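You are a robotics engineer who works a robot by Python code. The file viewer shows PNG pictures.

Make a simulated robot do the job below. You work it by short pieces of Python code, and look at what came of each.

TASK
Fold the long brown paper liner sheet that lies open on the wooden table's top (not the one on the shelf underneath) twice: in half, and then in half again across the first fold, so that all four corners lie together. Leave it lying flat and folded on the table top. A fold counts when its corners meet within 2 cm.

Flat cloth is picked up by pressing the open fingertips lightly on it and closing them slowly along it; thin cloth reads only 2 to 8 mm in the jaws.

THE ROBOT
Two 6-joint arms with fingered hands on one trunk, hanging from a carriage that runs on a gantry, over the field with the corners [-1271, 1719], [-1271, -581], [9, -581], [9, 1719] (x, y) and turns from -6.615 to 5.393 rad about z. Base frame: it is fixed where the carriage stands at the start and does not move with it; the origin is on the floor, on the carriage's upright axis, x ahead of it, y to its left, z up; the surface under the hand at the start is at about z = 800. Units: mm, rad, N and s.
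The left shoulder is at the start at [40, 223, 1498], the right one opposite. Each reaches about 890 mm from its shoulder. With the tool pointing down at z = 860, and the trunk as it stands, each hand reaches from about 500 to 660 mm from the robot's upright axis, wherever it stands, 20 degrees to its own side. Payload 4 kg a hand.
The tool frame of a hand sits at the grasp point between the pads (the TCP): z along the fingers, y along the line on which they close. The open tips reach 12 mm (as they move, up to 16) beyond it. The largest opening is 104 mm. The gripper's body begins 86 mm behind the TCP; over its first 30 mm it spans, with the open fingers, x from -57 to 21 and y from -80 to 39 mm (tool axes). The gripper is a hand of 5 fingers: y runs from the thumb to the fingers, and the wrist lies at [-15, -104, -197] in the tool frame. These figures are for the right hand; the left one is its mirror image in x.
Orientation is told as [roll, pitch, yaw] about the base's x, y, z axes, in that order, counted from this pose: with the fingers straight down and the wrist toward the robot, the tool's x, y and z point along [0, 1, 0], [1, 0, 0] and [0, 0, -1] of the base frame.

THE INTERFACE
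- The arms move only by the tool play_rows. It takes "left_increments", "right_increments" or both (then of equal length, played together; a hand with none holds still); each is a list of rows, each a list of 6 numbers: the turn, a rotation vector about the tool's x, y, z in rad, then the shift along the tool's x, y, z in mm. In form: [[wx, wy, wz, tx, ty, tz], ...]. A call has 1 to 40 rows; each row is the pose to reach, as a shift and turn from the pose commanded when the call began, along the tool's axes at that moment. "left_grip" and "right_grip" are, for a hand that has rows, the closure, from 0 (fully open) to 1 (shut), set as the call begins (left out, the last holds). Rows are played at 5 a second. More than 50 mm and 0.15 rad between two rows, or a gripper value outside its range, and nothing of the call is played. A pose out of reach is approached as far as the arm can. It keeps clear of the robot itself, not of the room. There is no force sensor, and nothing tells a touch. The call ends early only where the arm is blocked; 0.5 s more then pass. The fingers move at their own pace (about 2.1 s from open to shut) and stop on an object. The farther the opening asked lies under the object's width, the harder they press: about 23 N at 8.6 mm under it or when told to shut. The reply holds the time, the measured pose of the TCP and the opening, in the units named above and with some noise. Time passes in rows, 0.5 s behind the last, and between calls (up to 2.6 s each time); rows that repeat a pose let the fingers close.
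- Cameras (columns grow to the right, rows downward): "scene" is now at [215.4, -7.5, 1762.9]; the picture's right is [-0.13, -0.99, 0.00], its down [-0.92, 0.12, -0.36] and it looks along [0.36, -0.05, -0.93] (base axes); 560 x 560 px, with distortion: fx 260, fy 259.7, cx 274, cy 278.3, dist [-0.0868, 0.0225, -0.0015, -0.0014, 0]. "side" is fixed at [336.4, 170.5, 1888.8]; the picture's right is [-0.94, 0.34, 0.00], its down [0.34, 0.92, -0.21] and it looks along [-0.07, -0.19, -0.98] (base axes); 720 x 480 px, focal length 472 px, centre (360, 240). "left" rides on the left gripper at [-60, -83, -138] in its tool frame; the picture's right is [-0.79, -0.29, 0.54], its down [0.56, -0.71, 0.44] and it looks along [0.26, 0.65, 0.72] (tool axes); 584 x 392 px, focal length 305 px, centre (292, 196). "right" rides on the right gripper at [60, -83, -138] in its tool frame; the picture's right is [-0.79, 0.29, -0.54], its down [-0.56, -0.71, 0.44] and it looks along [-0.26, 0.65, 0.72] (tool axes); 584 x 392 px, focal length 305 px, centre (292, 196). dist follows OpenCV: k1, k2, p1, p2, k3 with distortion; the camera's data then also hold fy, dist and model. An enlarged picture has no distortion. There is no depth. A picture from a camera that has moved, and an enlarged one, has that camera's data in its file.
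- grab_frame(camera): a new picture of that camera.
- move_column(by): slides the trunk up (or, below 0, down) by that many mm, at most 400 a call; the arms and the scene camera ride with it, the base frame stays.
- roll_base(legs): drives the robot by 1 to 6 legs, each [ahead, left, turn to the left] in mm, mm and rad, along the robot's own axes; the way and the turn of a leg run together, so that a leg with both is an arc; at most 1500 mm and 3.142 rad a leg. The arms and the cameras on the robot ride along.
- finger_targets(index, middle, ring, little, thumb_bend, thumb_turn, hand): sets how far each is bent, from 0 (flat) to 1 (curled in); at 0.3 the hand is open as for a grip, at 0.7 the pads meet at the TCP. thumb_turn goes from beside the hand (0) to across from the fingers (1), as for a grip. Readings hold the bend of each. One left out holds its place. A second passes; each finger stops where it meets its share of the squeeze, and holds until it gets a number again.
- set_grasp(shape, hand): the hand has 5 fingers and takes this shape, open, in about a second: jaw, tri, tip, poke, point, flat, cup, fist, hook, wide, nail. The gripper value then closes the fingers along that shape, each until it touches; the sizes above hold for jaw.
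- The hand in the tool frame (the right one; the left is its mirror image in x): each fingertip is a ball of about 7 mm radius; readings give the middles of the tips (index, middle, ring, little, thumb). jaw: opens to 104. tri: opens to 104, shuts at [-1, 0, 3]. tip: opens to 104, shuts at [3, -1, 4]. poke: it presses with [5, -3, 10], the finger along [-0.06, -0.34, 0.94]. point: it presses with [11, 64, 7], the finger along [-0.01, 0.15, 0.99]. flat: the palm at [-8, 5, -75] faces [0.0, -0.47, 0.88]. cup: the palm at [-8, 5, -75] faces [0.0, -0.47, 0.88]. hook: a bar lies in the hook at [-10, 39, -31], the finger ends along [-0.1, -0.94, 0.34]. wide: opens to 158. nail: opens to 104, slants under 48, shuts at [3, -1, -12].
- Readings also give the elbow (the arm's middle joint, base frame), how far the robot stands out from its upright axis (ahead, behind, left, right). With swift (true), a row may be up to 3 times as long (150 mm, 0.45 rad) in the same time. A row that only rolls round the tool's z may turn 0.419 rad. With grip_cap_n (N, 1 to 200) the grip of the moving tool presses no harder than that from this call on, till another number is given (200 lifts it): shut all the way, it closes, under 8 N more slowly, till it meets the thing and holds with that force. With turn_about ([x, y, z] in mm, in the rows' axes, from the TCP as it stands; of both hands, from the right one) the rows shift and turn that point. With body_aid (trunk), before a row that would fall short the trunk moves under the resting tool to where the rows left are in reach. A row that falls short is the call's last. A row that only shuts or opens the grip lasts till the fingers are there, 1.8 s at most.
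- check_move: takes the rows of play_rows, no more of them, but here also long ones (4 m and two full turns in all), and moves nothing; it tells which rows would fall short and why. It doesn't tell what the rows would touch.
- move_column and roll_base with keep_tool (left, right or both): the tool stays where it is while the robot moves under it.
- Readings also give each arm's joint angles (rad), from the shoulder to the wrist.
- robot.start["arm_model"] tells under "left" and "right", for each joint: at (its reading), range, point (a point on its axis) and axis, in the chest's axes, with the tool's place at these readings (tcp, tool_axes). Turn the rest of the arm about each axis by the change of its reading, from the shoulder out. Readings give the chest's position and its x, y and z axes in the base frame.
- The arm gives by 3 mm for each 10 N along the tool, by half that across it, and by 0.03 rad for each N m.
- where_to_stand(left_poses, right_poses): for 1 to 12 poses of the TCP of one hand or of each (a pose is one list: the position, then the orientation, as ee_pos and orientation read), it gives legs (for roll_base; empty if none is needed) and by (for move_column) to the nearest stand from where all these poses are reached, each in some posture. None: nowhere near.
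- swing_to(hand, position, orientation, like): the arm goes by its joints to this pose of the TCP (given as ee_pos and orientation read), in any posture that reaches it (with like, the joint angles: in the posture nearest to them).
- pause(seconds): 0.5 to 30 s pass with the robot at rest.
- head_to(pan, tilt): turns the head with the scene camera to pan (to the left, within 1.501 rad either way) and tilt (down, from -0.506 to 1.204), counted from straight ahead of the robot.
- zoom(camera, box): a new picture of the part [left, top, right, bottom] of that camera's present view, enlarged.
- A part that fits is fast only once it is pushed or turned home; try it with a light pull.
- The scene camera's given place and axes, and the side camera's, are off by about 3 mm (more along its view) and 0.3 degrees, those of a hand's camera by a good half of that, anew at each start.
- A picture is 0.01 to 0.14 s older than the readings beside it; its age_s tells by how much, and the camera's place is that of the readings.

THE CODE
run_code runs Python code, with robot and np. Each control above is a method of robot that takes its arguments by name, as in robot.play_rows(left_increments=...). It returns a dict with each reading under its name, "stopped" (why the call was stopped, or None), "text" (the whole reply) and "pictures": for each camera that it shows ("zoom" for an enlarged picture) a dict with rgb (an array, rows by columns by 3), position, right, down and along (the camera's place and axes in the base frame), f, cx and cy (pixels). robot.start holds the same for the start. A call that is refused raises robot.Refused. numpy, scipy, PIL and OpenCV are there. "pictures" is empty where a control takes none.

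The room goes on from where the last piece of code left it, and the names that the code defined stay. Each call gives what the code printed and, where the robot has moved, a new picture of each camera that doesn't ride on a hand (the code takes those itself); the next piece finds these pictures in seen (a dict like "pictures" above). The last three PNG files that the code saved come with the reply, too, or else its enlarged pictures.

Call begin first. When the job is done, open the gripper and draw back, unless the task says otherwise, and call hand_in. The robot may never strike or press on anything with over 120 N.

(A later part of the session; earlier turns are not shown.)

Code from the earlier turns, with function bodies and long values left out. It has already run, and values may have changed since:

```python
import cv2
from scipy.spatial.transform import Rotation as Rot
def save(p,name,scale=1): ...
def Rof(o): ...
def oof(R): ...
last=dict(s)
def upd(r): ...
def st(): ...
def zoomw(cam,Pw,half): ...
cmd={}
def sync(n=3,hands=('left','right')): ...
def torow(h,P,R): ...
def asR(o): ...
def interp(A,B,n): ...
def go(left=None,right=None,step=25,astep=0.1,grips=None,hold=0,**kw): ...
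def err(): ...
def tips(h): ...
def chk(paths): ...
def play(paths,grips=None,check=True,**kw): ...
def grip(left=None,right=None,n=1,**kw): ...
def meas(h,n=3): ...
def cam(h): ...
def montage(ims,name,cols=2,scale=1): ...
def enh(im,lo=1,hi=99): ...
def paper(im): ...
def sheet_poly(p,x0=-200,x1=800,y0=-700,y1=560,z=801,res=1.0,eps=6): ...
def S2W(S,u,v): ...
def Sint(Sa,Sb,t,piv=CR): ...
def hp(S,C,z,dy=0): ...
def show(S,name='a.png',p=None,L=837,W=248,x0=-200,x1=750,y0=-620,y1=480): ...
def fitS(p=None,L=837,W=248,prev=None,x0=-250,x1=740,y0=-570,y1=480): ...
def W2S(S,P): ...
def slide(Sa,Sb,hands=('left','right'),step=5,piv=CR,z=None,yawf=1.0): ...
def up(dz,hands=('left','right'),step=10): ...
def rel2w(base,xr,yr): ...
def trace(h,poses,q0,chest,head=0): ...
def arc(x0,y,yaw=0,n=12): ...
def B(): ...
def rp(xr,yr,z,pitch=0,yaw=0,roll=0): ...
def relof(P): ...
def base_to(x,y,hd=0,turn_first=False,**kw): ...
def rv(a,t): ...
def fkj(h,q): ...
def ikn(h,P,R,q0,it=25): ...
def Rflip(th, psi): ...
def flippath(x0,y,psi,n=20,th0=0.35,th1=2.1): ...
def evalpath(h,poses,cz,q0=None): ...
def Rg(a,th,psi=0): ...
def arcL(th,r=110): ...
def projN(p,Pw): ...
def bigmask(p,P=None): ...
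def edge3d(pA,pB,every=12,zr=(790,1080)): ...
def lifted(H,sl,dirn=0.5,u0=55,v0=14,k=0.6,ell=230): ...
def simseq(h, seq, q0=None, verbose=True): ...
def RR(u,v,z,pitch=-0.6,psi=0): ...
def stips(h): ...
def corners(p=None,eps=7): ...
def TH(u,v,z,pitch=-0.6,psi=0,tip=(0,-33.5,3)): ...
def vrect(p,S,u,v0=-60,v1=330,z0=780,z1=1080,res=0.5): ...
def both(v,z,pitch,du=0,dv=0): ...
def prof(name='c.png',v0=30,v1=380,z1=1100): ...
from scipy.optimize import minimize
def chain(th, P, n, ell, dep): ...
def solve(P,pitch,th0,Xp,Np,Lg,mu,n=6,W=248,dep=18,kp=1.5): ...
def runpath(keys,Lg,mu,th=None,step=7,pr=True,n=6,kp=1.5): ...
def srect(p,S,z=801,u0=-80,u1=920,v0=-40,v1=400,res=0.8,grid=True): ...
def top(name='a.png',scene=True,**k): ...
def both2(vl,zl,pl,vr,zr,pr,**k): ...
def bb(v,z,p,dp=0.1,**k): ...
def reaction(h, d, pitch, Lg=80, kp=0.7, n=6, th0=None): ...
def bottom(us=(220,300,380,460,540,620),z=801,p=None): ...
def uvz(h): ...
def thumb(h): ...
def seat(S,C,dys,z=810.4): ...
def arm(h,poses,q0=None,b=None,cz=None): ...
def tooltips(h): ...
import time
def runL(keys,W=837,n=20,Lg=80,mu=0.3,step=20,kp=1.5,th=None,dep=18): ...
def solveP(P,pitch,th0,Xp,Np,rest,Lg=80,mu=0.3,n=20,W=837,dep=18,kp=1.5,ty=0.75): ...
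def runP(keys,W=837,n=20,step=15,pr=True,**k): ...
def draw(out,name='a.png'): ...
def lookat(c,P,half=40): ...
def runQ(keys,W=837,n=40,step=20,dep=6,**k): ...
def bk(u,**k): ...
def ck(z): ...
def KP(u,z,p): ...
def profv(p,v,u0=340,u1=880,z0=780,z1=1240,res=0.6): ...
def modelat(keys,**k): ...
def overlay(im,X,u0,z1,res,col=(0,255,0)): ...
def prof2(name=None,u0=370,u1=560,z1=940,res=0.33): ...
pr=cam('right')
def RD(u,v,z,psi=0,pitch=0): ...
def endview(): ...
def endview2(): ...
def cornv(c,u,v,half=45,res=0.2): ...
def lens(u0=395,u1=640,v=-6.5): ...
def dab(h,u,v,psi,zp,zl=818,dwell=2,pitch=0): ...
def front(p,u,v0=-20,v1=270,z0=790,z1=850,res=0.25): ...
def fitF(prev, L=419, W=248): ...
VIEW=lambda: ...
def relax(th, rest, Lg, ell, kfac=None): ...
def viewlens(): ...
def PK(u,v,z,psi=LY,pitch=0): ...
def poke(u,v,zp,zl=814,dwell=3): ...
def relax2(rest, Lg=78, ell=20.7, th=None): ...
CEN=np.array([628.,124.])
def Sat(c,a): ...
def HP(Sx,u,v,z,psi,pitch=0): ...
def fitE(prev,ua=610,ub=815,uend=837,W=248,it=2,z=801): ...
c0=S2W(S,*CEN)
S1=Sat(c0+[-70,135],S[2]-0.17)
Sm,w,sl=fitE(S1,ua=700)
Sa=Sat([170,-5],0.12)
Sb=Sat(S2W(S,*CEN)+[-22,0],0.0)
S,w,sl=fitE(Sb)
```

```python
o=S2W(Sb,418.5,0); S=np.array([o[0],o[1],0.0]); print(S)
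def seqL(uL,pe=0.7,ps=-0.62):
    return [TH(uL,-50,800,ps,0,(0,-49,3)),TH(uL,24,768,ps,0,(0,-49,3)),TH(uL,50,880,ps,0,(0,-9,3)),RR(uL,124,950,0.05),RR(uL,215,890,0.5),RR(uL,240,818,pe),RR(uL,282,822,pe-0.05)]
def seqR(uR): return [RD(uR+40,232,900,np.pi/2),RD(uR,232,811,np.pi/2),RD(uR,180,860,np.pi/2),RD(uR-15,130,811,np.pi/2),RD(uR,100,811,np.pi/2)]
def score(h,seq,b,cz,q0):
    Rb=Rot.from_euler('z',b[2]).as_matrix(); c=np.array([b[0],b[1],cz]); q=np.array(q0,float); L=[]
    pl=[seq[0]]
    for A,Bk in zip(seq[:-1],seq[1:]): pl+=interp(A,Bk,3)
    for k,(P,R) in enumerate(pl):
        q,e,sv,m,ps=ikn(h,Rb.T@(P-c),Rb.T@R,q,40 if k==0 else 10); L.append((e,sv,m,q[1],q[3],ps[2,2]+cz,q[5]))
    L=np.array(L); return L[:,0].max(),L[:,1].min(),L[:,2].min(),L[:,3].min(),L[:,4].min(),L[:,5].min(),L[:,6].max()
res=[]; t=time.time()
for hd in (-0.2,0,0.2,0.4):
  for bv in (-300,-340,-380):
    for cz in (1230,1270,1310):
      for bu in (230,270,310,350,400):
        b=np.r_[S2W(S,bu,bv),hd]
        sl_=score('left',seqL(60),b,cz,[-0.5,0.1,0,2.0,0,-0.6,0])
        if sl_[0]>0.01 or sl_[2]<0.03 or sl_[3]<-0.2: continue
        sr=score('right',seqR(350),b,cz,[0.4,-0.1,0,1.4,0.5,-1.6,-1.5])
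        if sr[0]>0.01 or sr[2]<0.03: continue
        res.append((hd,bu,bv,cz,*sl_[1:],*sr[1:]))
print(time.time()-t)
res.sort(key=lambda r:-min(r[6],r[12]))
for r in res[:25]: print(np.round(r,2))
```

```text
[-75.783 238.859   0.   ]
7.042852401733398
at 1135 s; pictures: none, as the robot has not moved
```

```python
for hd in (0,0.25):
  for bv in (-300,-350,-400):
    for cz in (1200,1260,1320):
      for bu in (290,):
        b=np.r_[S2W(S,bu+hd*500,bv),hd]
        print(hd,bv,cz,np.round(score('left',seqL(60),b,cz,[-0.5,0.1,0,2.0,0,-0.6,0]),2),np.round(score('right',seqR(350),b,cz,[0.4,-0.1,0,1.4,0.5,-1.6,-1.5]),2))
```

```text
0 -300 1200 [  0.     0.19  -0.13  -0.42   1.03 881.71  -0.44] [  0.     0.28  -0.13  -0.45   1.48 902.    -1.92]
0 -300 1260 [  0.     0.19   0.01  -0.34   0.88 931.84  -0.26] [  0.     0.34  -0.01  -0.4    1.35 948.82  -1.77]
0 -300 1320 [  0.     0.12   0.14  -0.26   0.63 985.93  -0.11] [  0.     0.34   0.06  -0.34   1.16 999.78  -1.61]
0 -350 1200 [  0.     0.13  -0.03  -0.34   0.54 874.33  -0.51] [  0.     0.34  -0.06  -0.37   1.21 905.11  -1.8 ]
0 -350 1260 [  0.03   0.04   0.12  -0.28   0.36 927.67  -0.31] [  0.     0.3    0.07  -0.33   1.05 953.84  -1.65]
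0 -350 1320 [  0.11   0.06   0.15  -0.22   0.19 982.55  -0.13] [   0.      0.2     0.11   -0.29    0.79 1006.88   -1.46]
0 -400 1200 [  0.14   0.07   0.03  -0.28   0.07 868.7   -0.54] [  0.     0.2    0.02  -0.3    0.82 918.47  -1.64]
0 -400 1260 [  0.18   0.03   0.17  -0.23   0.39 923.53  -0.34] [  0.     0.07   0.12  -0.28   0.48 968.56  -1.41]
0 -400 1320 [  0.26   0.04  -0.04  -0.19  -0.01 981.98  -0.15] [   0.08    0.01    0.15   -0.25    0.4  1023.88   -1.32]
0.25 -300 1200 [  0.06   0.06  -0.03  -0.12   0.15 860.76  -0.38] [  0.     0.29  -0.18  -0.59   1.6  917.38  -1.83]
0.25 -300 1260 [  0.1    0.01   0.03  -0.11   0.06 919.45  -0.29] [  0.     0.35  -0.11  -0.51   1.47 961.9   -1.68]
0.25 -300 1320 [  0.18   0.09   0.09  -0.11   0.12 975.62  -0.21] [   0.      0.41   -0.03   -0.43    1.31 1008.96   -1.51]
0.25 -350 1200 [  0.21   0.02   0.07  -0.12   0.35 858.97  -0.55] [  0.     0.34  -0.04  -0.44   1.38 907.81  -1.74]
0.25 -350 1260 [  0.26   0.03  -0.09  -0.12  -0.05 915.52  -0.42] [  0.     0.37   0.01  -0.39   1.24 954.7   -1.59]
0.25 -350 1320 [  0.34   0.08   0.07  -0.11   0.1  975.05  -0.31] [   0.      0.3     0.06   -0.34    1.04 1005.81   -1.42]
0.25 -400 1200 [  0.37   0.04   0.17  -0.12   0.36 855.02  -0.65] [  0.     0.31   0.07  -0.33   1.1  910.56  -1.63]
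0.25 -400 1260 [  0.42   0.02   0.28  -0.12   0.42 915.13  -0.5 ] [  0.     0.24   0.1   -0.3    0.91 959.81  -1.47]
0.25 -400 1320 [  0.49   0.06   0.26  -0.11   0.29 975.24  -0.37] [   0.      0.11    0.14   -0.26    0.57 1013.78   -1.25]
at 1135 s; pictures: none, as the robot has not moved
```

```python
def solve2(P,pitch,th0,rest,far=248,Lg=78,n=12,dep=14,kp=1.0,ty=np.pi/2,balls=(),pin=True,Xp=None,N=None,mu=0.28):
    ell=248/n; w=np.ones(n+1)*ell; w[[0,-1]]/=2; k=Lg**3/ell; kc=3000.
    def E(th):
        X=chain(th,P,n,ell,dep); pen=np.minimum(X[:,1]-801,0); d=np.diff(th)-rest; dc=np.clip(d,-ty,ty)
        e=w@(X[:,1]-800)+k*np.sum(dc*d-0.5*dc**2)+0.5*kp*k*(th[0]+pitch)**2+0.5*kc*pen@pen
        if pin: e+=0.5*kc*((X[-1,0]-far)**2+(X[-1,1]-801)**2*0.3)
        else: e+=mu*N@np.sqrt((X[:,0]-Xp[:,0])**2+0.05)
        for c in balls:
            A=X[:-1];D=X[1:]-A; t=np.clip(((c-A)*D).sum(1)/ell**2,0,1); Q=A+D*t[:,None]; dd=np.linalg.norm(Q-c,axis=1)[:8]
            e+=0.5*kc*np.sum(np.minimum(dd-7,0)**2)
        return e/1000
    th=minimize(E,th0,method='BFGS').x; X=chain(th,P,n,ell,dep); d=np.diff(th)-rest
    Nn=kc*np.maximum(801-X[:,1],0)
    return th,X,rest+d-np.clip(d,-ty,ty),(kc*(X[-1,0]-far),Nn)
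def run2(keys,rest=None,th=None,step=8,**k):
    rest=np.zeros(11) if rest is None else rest.copy(); th=np.r_[0.9,1.2,np.ones(10)*np.pi/2] if th is None else th; out=[]
    for A,Bk in zip(keys[:-1],keys[1:]):
        A=np.array(A,float);Bk=np.array(Bk,float); m=int(max(np.linalg.norm((Bk-A)[:2])/step,abs(Bk[2]-A[2])/0.1))+1
        for t in np.arange(1,m+1)/m:
            c=A+(Bk-A)*t; th,X,rest,(Fx,N)=solve2(c[:2],c[2],th,rest,**k)
        print(Bk,'edge',X[0].round(),'Fx %.0f N %.0f'%(Fx,N.sum()),'clamp',round(np.degrees(th[0]+Bk[2])),np.degrees(np.diff(th)).round().astype(int),'vmin %.0f zmax %.0f'%(X[:,0].min(),X[:,1].max())); out.append(X)
    return th,rest,out
def draw2(out,name='a.png'):
    im=np.full((420,800,3),255,np.uint8)
    for X in out: cv2.polylines(im,[np.stack([X[:,0]*2.4+30,400-(X[:,1]-801)*2.4],-1).astype(np.int32)],False,(0,0,0),1)
    save(im,name)
K2=[(20,830,-0.75),(22,832,-0.75),(45,885,-0.6),(80,925,-0.3),(120,945,0.05),(165,940,0.4),(200,915,0.65),(225,875,0.75),(235,840,0.8),(237,818,0.8)]
th,rest,out=run2(K2); draw2(out)
```

```text
[ 22.   832.    -0.75] edge [ 12. 841.] Fx 207 N 269 clamp 5 [ 7 11 12  9  4  0  0  0  0  0  0] vmin 12 zmax 841
[ 45.  885.   -0.6] edge [ 37. 896.] Fx -10 N 123 clamp 1 [2 4 6 8 9 9 8 6 4 0 0] vmin 37 zmax 896
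[ 80.  925.   -0.3] edge [ 76. 938.] Fx 19 N 112 clamp 0 [ 1  3  5  8 10 11 11 10  8  5  1] vmin 76 zmax 938
[120.   945.     0.05] edge [121. 959.] Fx 55 N 140 clamp 0 [ 0  3  6  9 12 14 15 14 12  7  1] vmin 119 zmax 959
[165.  940.    0.4] edge [171. 953.] Fx 91 N 228 clamp -4 [-2  2  7 13 18 21 22 19 12  4  0] vmin 134 zmax 953
[200.   915.     0.65] edge [210. 925.] Fx 92 N 330 clamp -10 [-7  0  9 18 26 31 30 21  9  0  0] vmin 137 zmax 925
[225.   875.     0.75] edge [238. 881.] Fx 50 N 447 clamp -20 [-17  -4   9  23  37  44  38  22   2   0   0] vmin 137 zmax 881
[235.  840.    0.8] edge [249. 844.] Fx -23 N 524 clamp -29 [-24  -8   8  26  44  53  44  23   1   0   0] vmin 138 zmax 852
[237.  818.    0.8] edge [251. 820.] Fx -84 N 561 clamp -35 [-30 -12   7  26  47  59  48  25   1   0   0] vmin 141 zmax 845
at 1135 s; pictures: a.png
```

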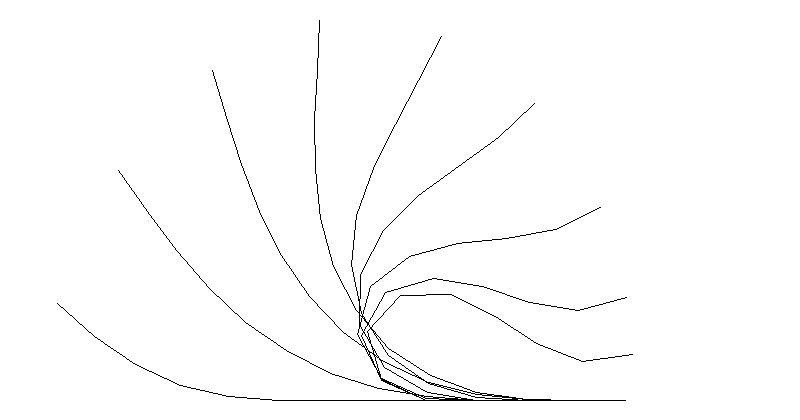

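```python
K3=[(20,830,-0.75),(45,885,-0.6),(80,925,-0.3),(120,945,0.05),(165,945,0.4),(200,925,0.6),(230,905,0.7),(255,880,0.75),(270,855,0.8),(276,830,0.8)]
for kp in (1.0,0.15):
    th,rest,out=run2(K3,kp=kp)
draw2(out)
```

```text
[ 45.  885.   -0.6] edge [ 37. 896.] Fx -10 N 123 clamp 1 [2 4 6 8 9 9 8 6 4 0 0] vmin 37 zmax 896
[ 80.  925.   -0.3] edge [ 76. 938.] Fx 19 N 112 clamp 0 [ 1  3  5  8 10 11 11 10  8  5  1] vmin 76 zmax 938
[120.   945.     0.05] edge [121. 959.] Fx 55 N 140 clamp 0 [ 0  3  6  9 12 14 15 14 12  7  1] vmin 119 zmax 959
[165.  945.    0.4] edge [171. 958.] Fx 85 N 208 clamp -2 [-1  3  7 12 16 20 21 19 14  6  0] vmin 136 zmax 958
[200.  925.    0.6] edge [209. 935.] Fx 95 N 291 clamp -8 [-6  0  7 15 22 28 28 23 13  1  0] vmin 141 zmax 935
[230.  905.    0.7] edge [241. 913.] Fx 79 N 346 clamp -13 [-11  -3   6  15  25  33  35  28  15   0   0] vmin 147 zmax 913
[255.   880.     0.75] edge [267. 887.] Fx 48 N 391 clamp -19 [-16  -7   3  15  27  37  41  33  19   1   0] vmin 154 zmax 887
[270.  855.    0.8] edge [283. 860.] Fx 7 N 421 clamp -24 [-21 -10   1  14  27  40  46  38  22   3   0] vmin 158 zmax 860
[276.  830.    0.8] edge [290. 834.] Fx -39 N 449 clamp -29 [-26 -14  -1  13  28  43  51  43  25   4   0] vmin 161 zmax 855
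[ 45.  885.   -0.6] edge [ 37. 896.] Fx -3 N 126 clamp 2 [1 4 6 8 9 9 8 6 3 0 0] vmin 37 zmax 896
[ 80.  925.   -0.3] edge [ 76. 938.] Fx 18 N 112 clamp 0 [ 1  3  5  8 10 11 11 10  8  5  1] vmin 76 zmax 938
[120.   945.     0.05] edge [121. 959.] Fx 54 N 139 clamp -1 [ 1  3  6  9 12 14 15 14 12  7  1] vmin 119 zmax 959
[165.  945.    0.4] edge [172. 957.] Fx 79 N 200 clamp -5 [ 0  4  7 12 16 19 21 19 14  6  0] vmin 136 zmax 957
[200.  925.    0.6] edge [211. 934.] Fx 82 N 268 clamp -17 [-1  4  9 16 22 26 27 22 14  2  0] vmin 141 zmax 934
[230.  905.    0.7] edge [243. 910.] Fx 66 N 306 clamp -29 [-3  3 10 17 25 31 32 26 16  3  0] vmin 147 zmax 910
[255.   880.     0.75] edge [269. 881.] Fx 38 N 332 clamp -43 [-4  2  9 17 26 34 36 31 19  5  0] vmin 156 zmax 881
[270.  855.    0.8] edge [284. 853.] Fx 9 N 347 clamp -54 [-6  1  8 17 27 36 40 35 23  8  0] vmin 160 zmax 869
[276.  830.    0.8] edge [289. 825.] Fx -22 N 359 clamp -66 [-8  0  8 17 28 38 44 39 26 11  0] vmin 165 zmax 863
at 1135 s; pictures: a.png
```

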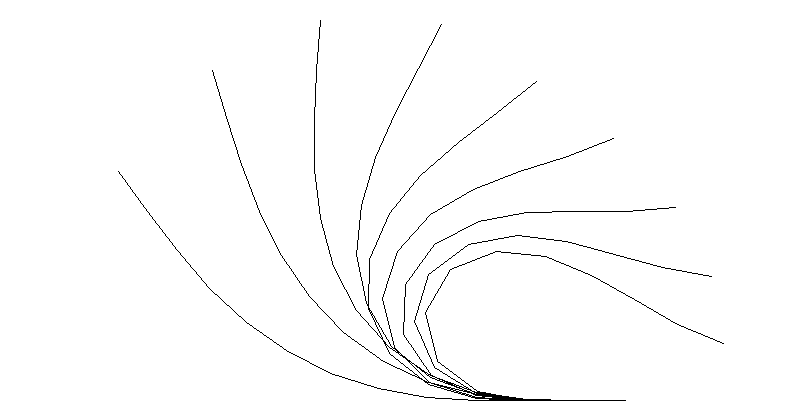

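```python
upd(robot.move_column(by=60)); sync()
go(left=rp(480,270,1130,-0.4,0),right=rp(430,-280,1150,-0.2,0.5),step=25)
t=S2W(S,330,-575); r=base_to(t[0],t[1],0.0); print(r['stopped'],W2S(S,B()[:2]))
def fitG(prev,**k): return fitE(prev,ua=k.pop('ua',200),ub=395,uend=418.5,**k)
S,w,sl=fitG(S); print(S,w,sl)
def ev(c='side',z=801,**k):
    return srect(zoomw(c,np.r_[S2W(S,209,140),800],115 if c=='side' else 80),S,z=z,u0=-40,u1=460,v0=-30,v1=320,res=0.72)
montage([ev(),ev('scene')],'a.png'); st()
```

```text
None (np.float64(331.9585900945722), np.float64(-567.0174109210152))
[-73.137 242.39   -0.014] 246.3 [-0.007  0.007 -0.002]
left [-168.9, 174.7, 1130.6] [-0.006, -0.396, 0.0] w 101.7 q [-0.117, -0.01, 0.0, 2.246, 0.005, -1.087, -0.01]
right [-217.8, -375.2, 1150.1] [0.0, -0.196, 0.5] w 64.0 q [-0.175, 0.642, 0.0, 2.375, 0.716, -1.192, 0.009]
base [-642.8, -93.1, 0.005] chest [-646.6, -94.2, 1480.9] t 1146.5
at 1147 s; pictures: scene, side, a.png
```

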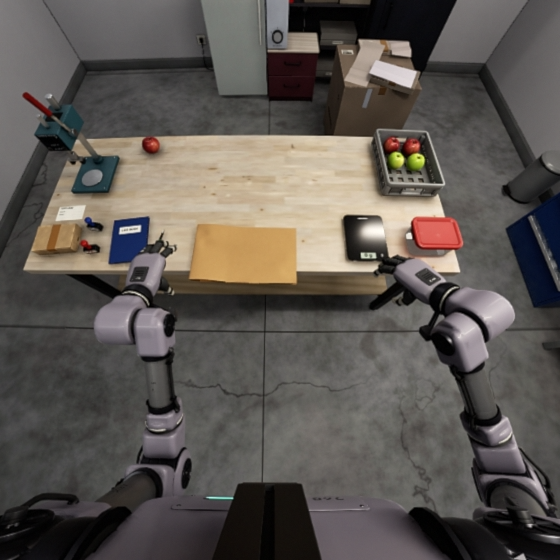

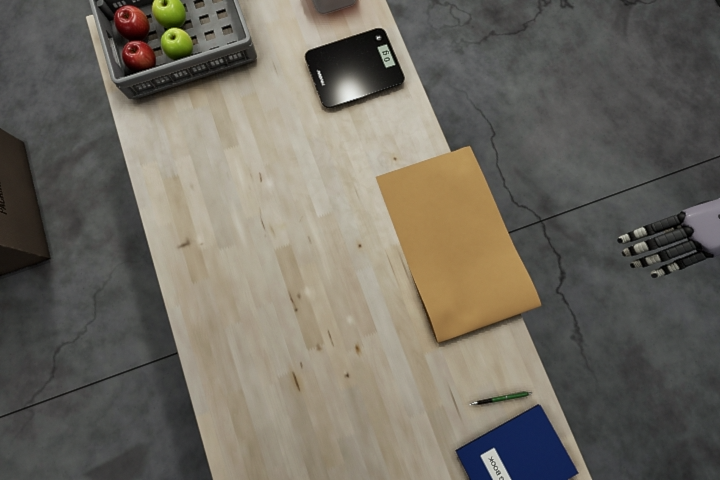

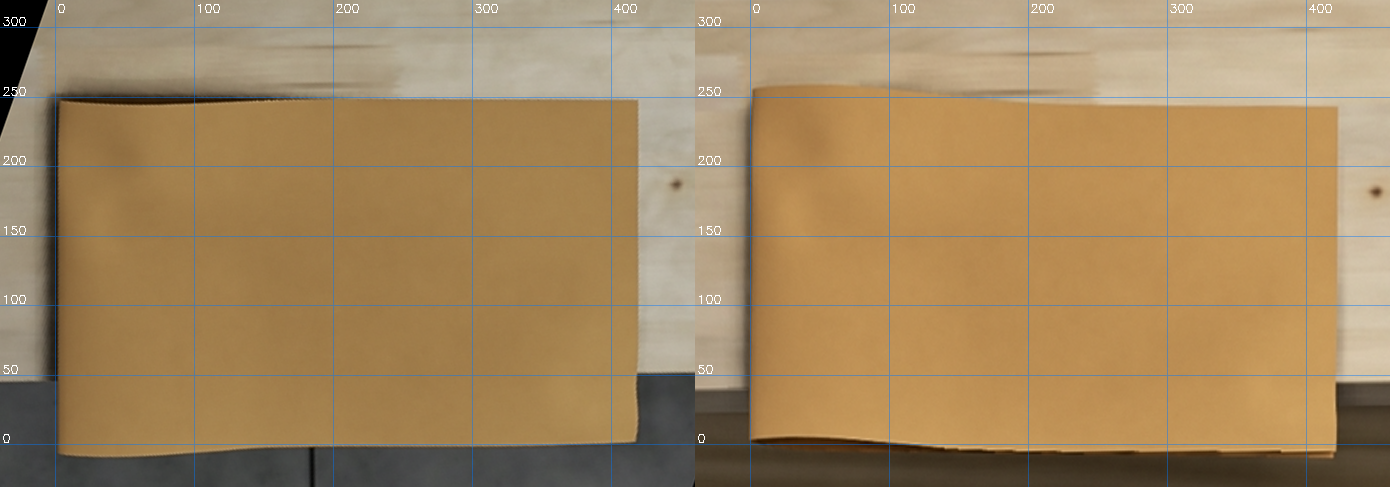

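```python
upd(robot.set_grasp(shape='tri',hand='left'))
upd(robot.move_column(by=-280)); sync()
UL=72; tq=(0,-38.5,3)
go(left=TH(UL,-75,815,-0.65,0,tq),grips={'left':0.4},step=15,grip_cap_n=6)
go(left=TH(UL,-45,787,-0.8,0,tq),step=10,astep=0.05,hold=2)
go(right=(np.r_[S2W(S,330,-130),850],Rot.from_euler('z',S[2]+0.85).as_matrix()@Rof([0,-0.6,0])),step=20,hold=1)
st(); print(stips('left'))
pl_=cam('left'); pr=cam('right')
montage([pl_,pr,zoomw('right',tips('left')[4]+[30,0,15],50),zoomw('scene',np.r_[S2W(S,70,0),800],50)],'a.png')
```

```text
Traceback (most recent call last):
  File "code150", line 6, in <module>
    go(right=(np.r_[S2W(S,330,-130),850],Rot.from_euler('z',S[2]+0.85).as_matrix()@Rof([0,-0.6,0])),step=20,hold=1)
    ~~^^^^^^^^^^^^^^^^^^^^^^^^^^^^^^^^^^^^^^^^^^^^^^^^^^^^^^^^^^^^^^^^^^^^^^^^^^^^^^^^^^^^^^^^^^^^^^^^^^^^^^^^^^^^^
  File "code7", line 39, in go
    return play({h:interp(cmd[h],t,n)+[t]*hold for h,t in T.items()},grips,**kw)
  File "code9", line 12, in play
    if bad: raise RuntimeError('would fall short: %s'%bad)
            ^^^^^^^^^^^^^^^^^^^^^^^^^^^^^^^^^^^^^^^^^^^^^^
RuntimeError: would fall short: [('right hand would fall short', "row 9, 10, 11, 12, 13, 14, 15, 16 (row 9: the arm would meet the robot's body; short by 7.0 mm and 0.017 rad; another posture of the arm reaches the last pose; with body_aid the robot looks for a place from which the rows are in reach)")]
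at 1156 s; pictures: scene, side
```

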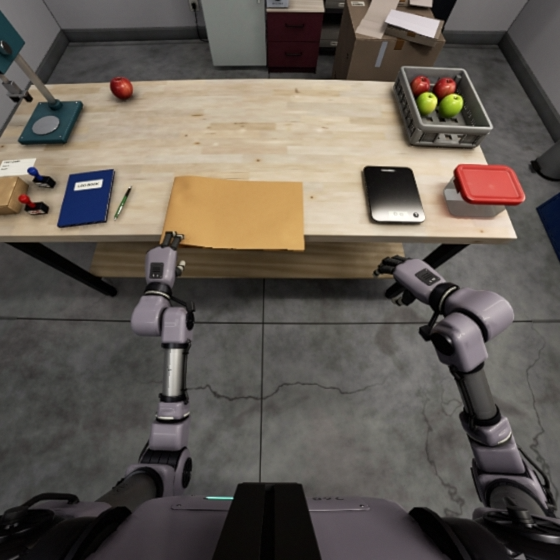

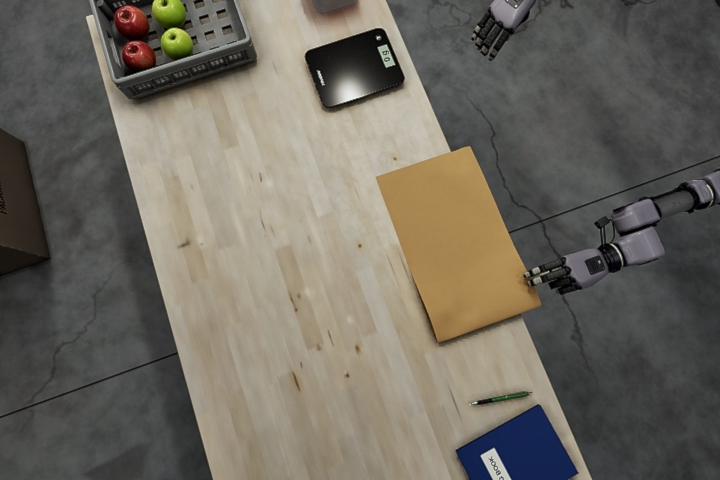

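```python
go(right=(np.r_[S2W(S,480,-70),880],Rot.from_euler('z',S[2]+1.0).as_matrix()@Rof([0,-0.6,0])),step=20,hold=1)
st(); print(stips('left'))
pl_=cam('left'); pr=cam('right')
montage([pl_,pr,zoomw('right',tips('left')[4]+[30,0,15],36),zoomw('scene',np.r_[S2W(S,70,0),800],50)],'a.png')
```

```text
left [-91.5, 170.7, 815.9] [0.001, -0.795, -0.018] w 61.6 q [-0.112, -0.012, 0.0, 1.869, 0.056, -0.314, -0.068]
right [-150.6, -237.1, 879.6] [0.004, -0.597, 0.988] w 64.0 q [0.08, 0.278, 0.0, 2.105, 1.168, -1.203, -0.705]
base [-642.8, -93.1, 0.005] chest [-646.7, -95.4, 1202.0] t 1158.1
[[82.0, 12.0, 841.0], [62.0, 13.0, 840.0], [46.0, -61.0, 849.0], [29.0, -68.0, 852.0], [72.0, -43.0, 786.0]]
at 1158 s; pictures: scene, side, a.png
```

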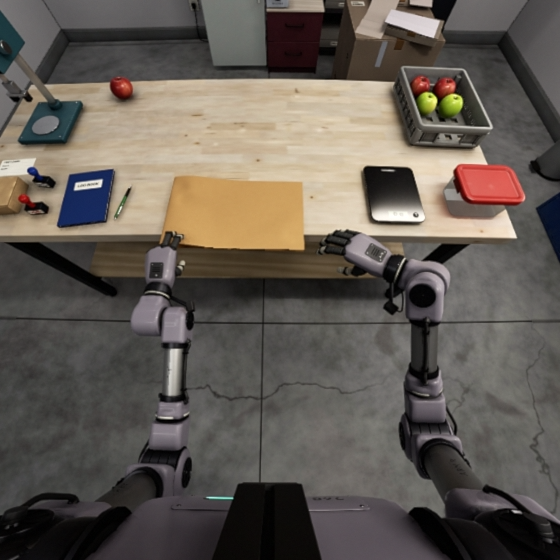

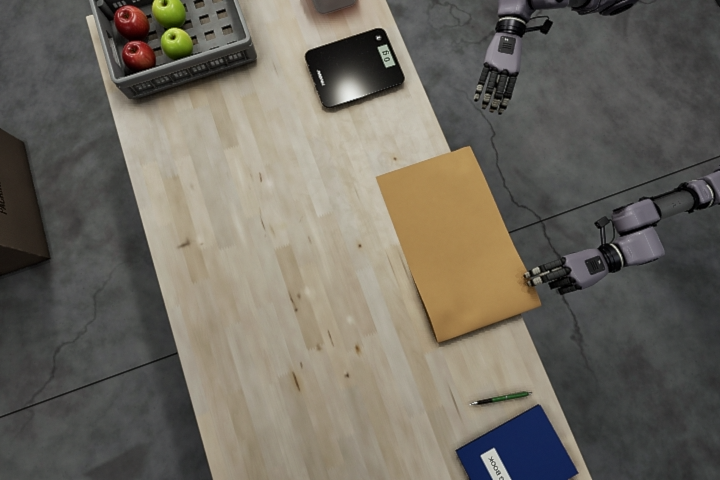

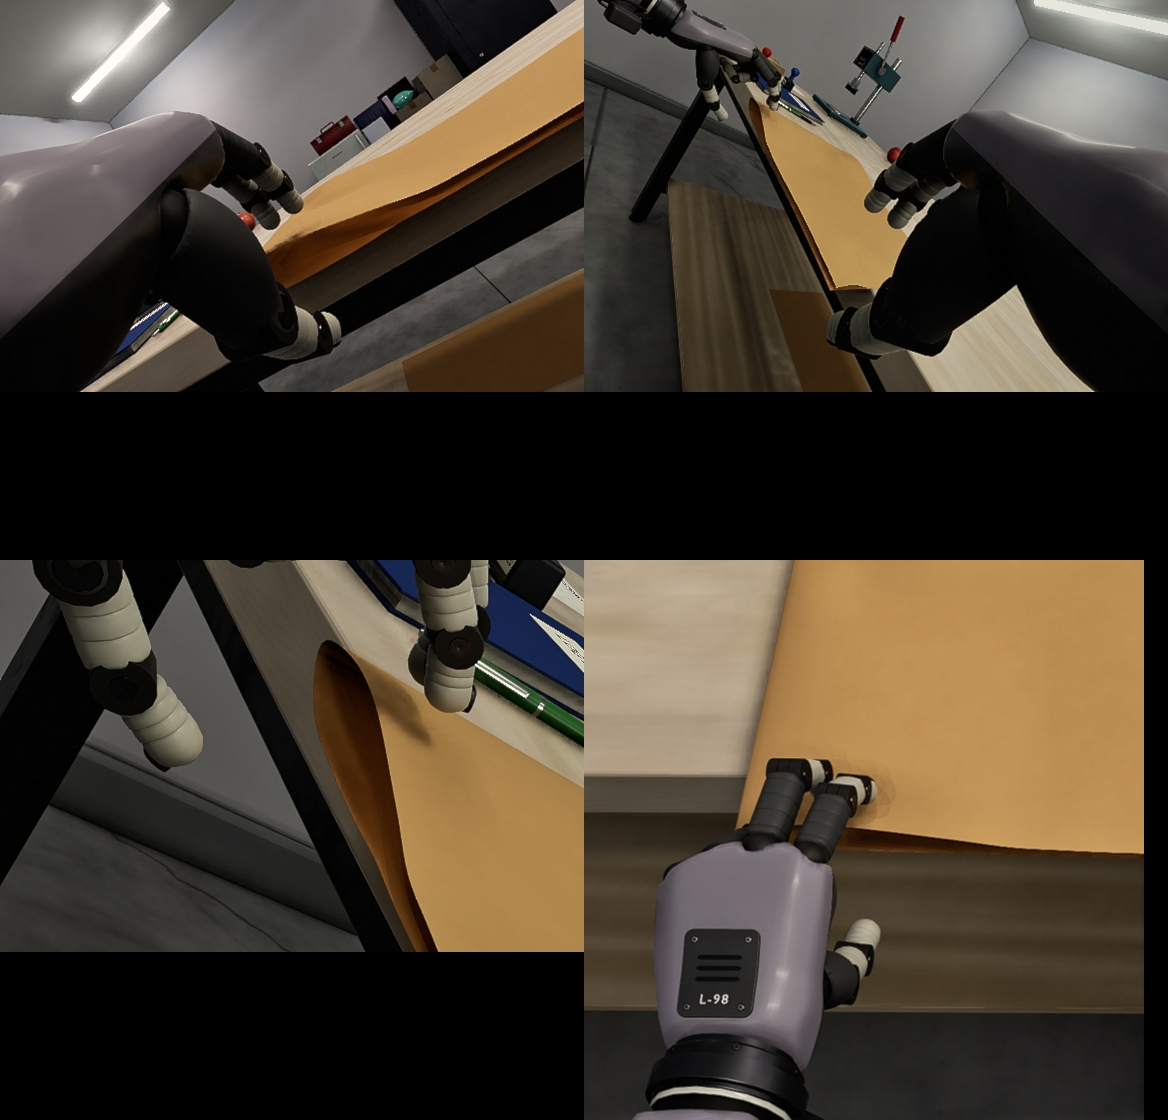

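```python
go(left=TH(UL,-25,782,-0.79,0,tq),step=8)
go(left=TH(UL,22,782,-0.79,0,tq),step=7,hold=1)
a=zoomw('right',tips('left')[4]+[10,0,15],36)
go(left=TH(UL,24,800,-0.79,0,tq),step=5)
for g,ty,z,v in((0.55,-31,812,25.5),(0.68,-24.5,822,27)):
    T=TH(UL,v,z,-0.79,0,(0,ty,3)); play({'left':interp(cmd['left'],T,3)+[T]},{'left':g},grip_cap_n=6)
print(stips('left'),last['left_joint angles'])
montage([a,zoomw('right',tips('left')[4]+[10,0,10],36),cam('left'),ev()],'a.png')
```

```text
[[79.0, 63.0, 855.0], [62.0, 63.0, 855.0], [46.0, 0.0, 875.0], [28.0, -7.0, 878.0], [71.0, 28.0, 822.0]] [0.077, -0.014, 0.0, 1.749, 0.038, -0.393, -0.052]
at 1165 s; pictures: scene, side, a.png
```

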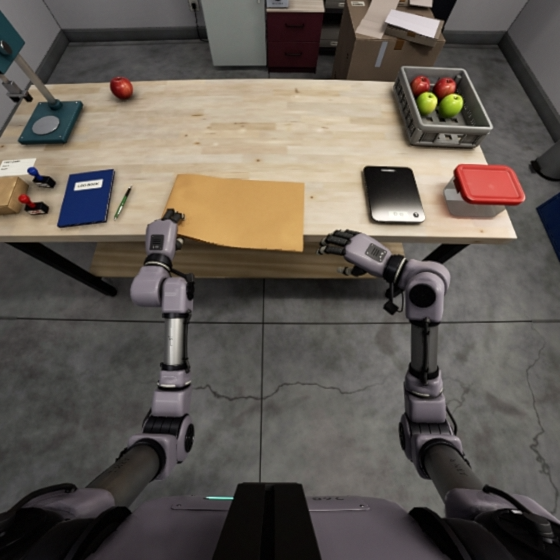

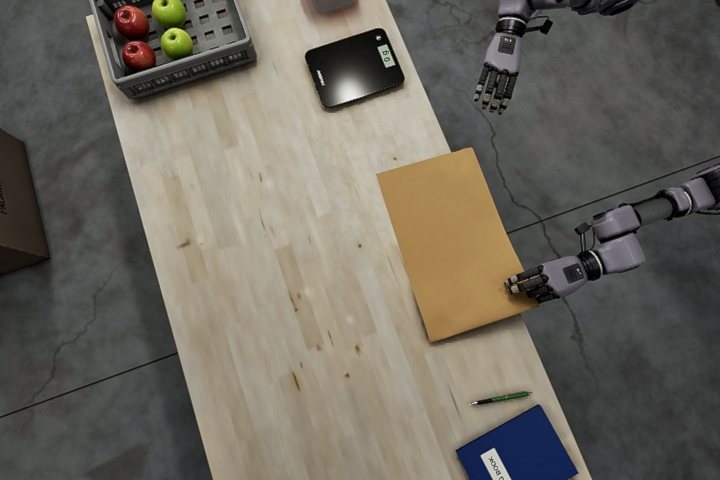

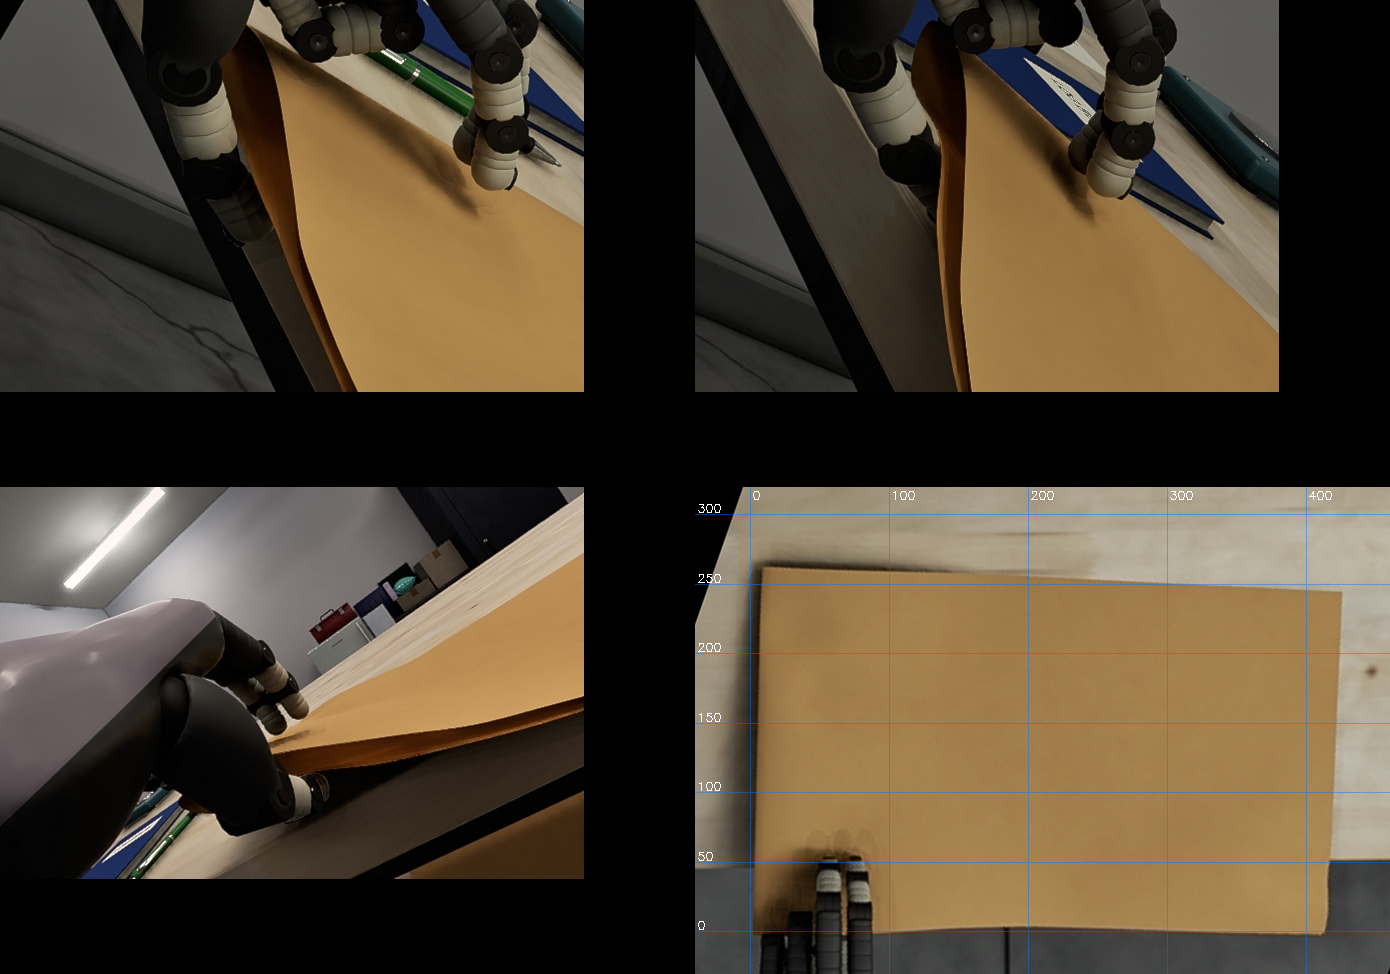

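```python
for g,ty,z,v in((0.78,-19,824,29),(0.88,-13.5,826,31),(1.0,-8.5,828,33)):
    T=TH(UL,v,z,-0.79,0,(0,ty,3)); play({'left':interp(cmd['left'],T,2)+[T]*2},{'left':g},grip_cap_n=6)
    print(g,last['left_gripper_width'],np.round(thumb('left'),1))
grip(left=1.0,n=5)
print(tooltips('left')[[0,1,4]],uvz('left'))
montage([zoomw('right',tips('left')[4]+[10,0,10],36),robot.zoom(camera='left',box=[230,170,470,331])['pictures']['zoom'],cam('right'),ev()],'a.png')
```

```text
0.78 19.9 [ 72.1  34.3 828.1]
0.88 10.3 [ 71.4  33.9 829.2]
1.0 6.0 [ 72.7  34.4 830.3]
[[-6.4  7.8  3.7]
 [ 9.8  7.1  2.5]
 [-1.  -6.7  2.2]] [ 72.   36.9 836.1]
at 1170 s; pictures: scene, side, a.png
```

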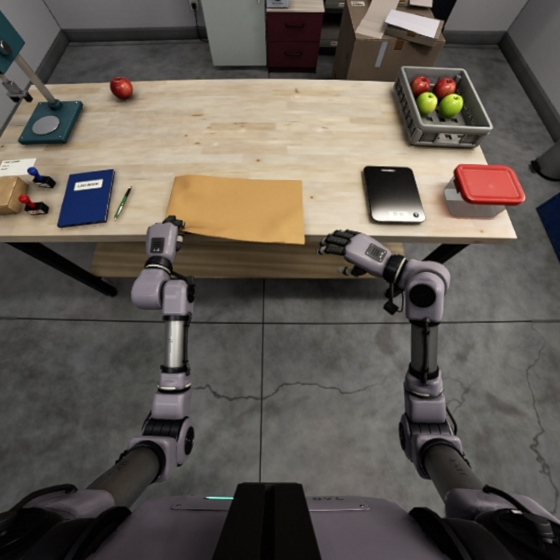

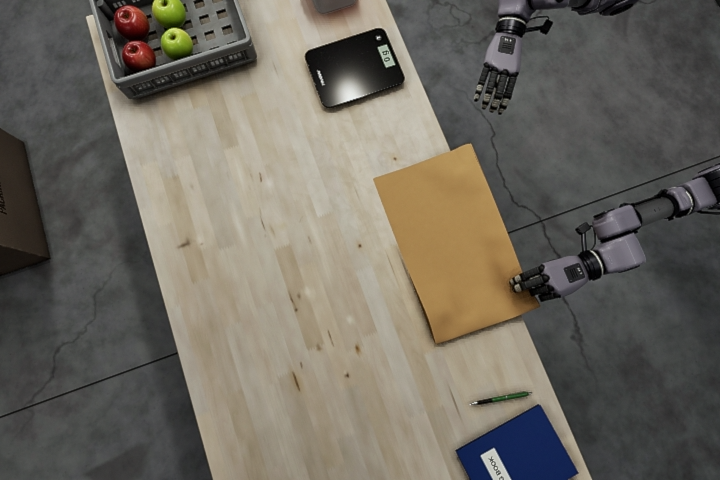

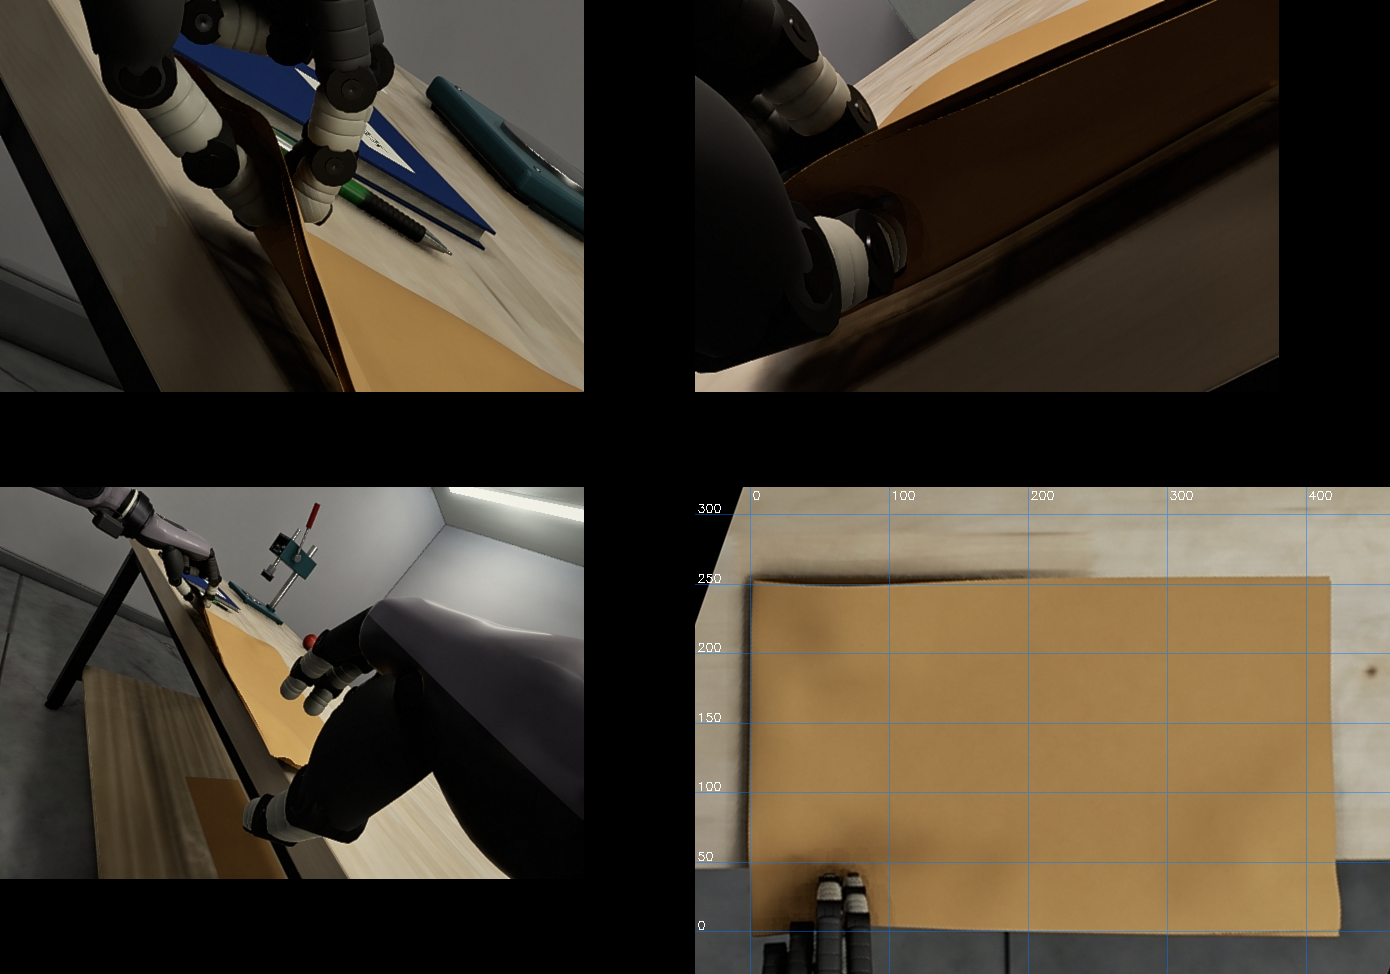

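```python
S_old=S.copy(); o=S2W(S_old,1.5,5); S=np.array([o[0],o[1],S_old[2]+0.01]); print(S,uvz('left'))
UL=float(uvz('left')[0]); YL=np.arctan2(cmd['left'][1][1,1],cmd['left'][1][0,1])-S[2]; print(YL)
def LP(v,z,p,u=None,dy=0): return RR(UL if u is None else u,v,z,p,YL+dy)
go(left=LP(38,858,-0.72),step=5,astep=0.04)
go(left=LP(52,880,-0.6),step=5,astep=0.04,hold=2)
montage([cam('left'),cam('right'),ev(),ev('scene')],'a.png')
```

```text
[-68.158 240.822  -0.004] [ 70.8  31.1 836.1]
-0.009999999999999998
at 1174 s; pictures: scene, side, a.png
```

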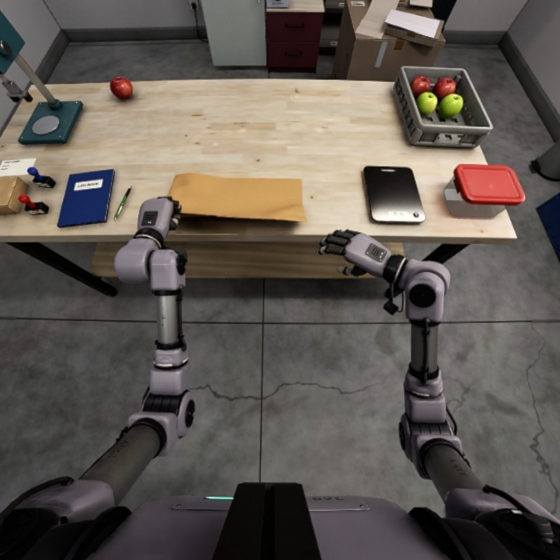

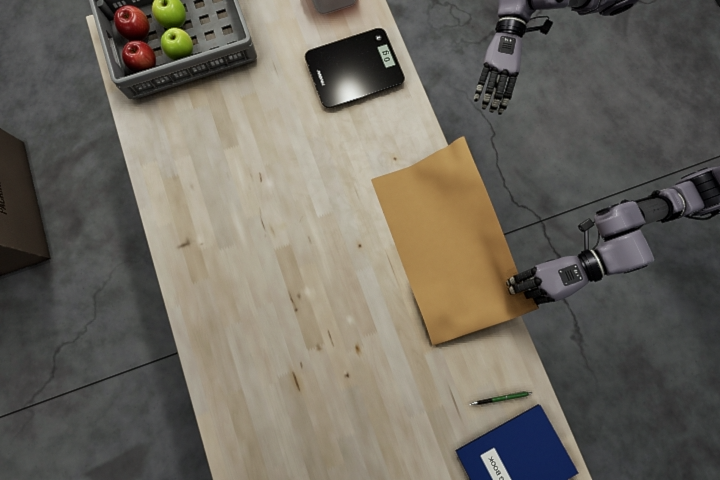

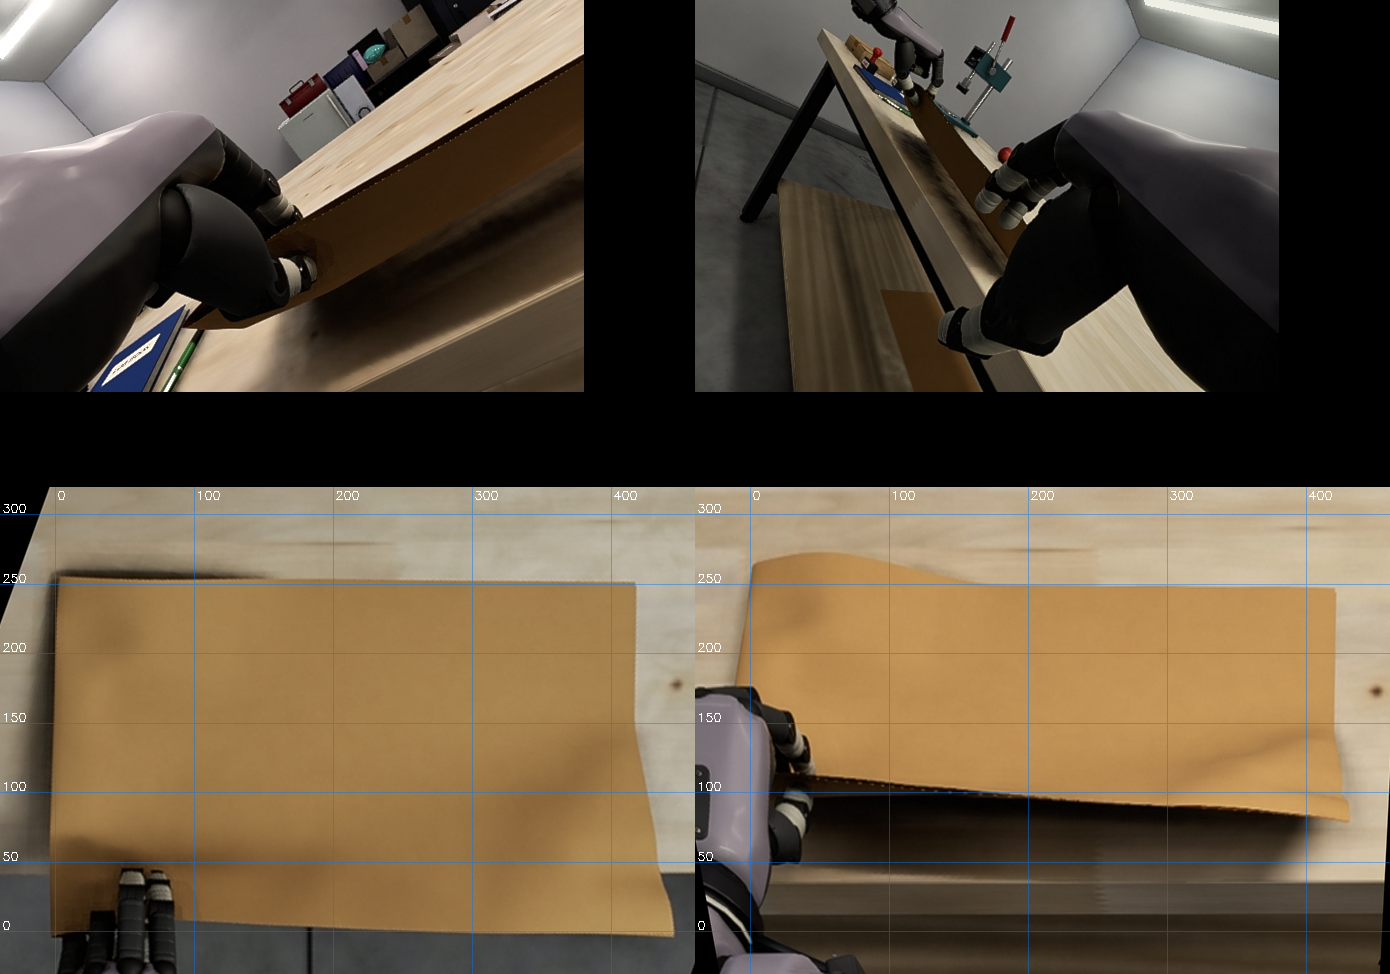

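```python
import inspect
st()
print(S, UL)
```

```text
left [-14.8, 170.2, 879.1] [-0.004, -0.606, -0.013] w 5.1 q [0.223, -0.014, 0.0, 1.813, 0.017, -0.785, -0.028]
right [-150.4, -236.9, 879.8] [0.003, -0.598, 0.987] w 64.0 q [0.08, 0.278, 0.0, 2.105, 1.168, -1.203, -0.703]
base [-642.8, -93.1, 0.005] chest [-646.6, -95.2, 1202.0] t 1173.5
[-68.158 240.822  -0.004] 70.8
at 1174 s; pictures: none, as the robot has not moved
```

```python
pl=cam('left'); pr=cam('right')
zs=zoomw('side',np.r_[S2W(S,209,140),800],125)
zc=zoomw('scene',np.r_[S2W(S,209,140),800],120)
montage([pl,pr,zs,zc],'a.png',2)
print(zs['rgb'].shape,zc['rgb'].shape)
```

```text
(480, 720, 3) (560, 560, 3)
at 1174 s; pictures: a.png
```

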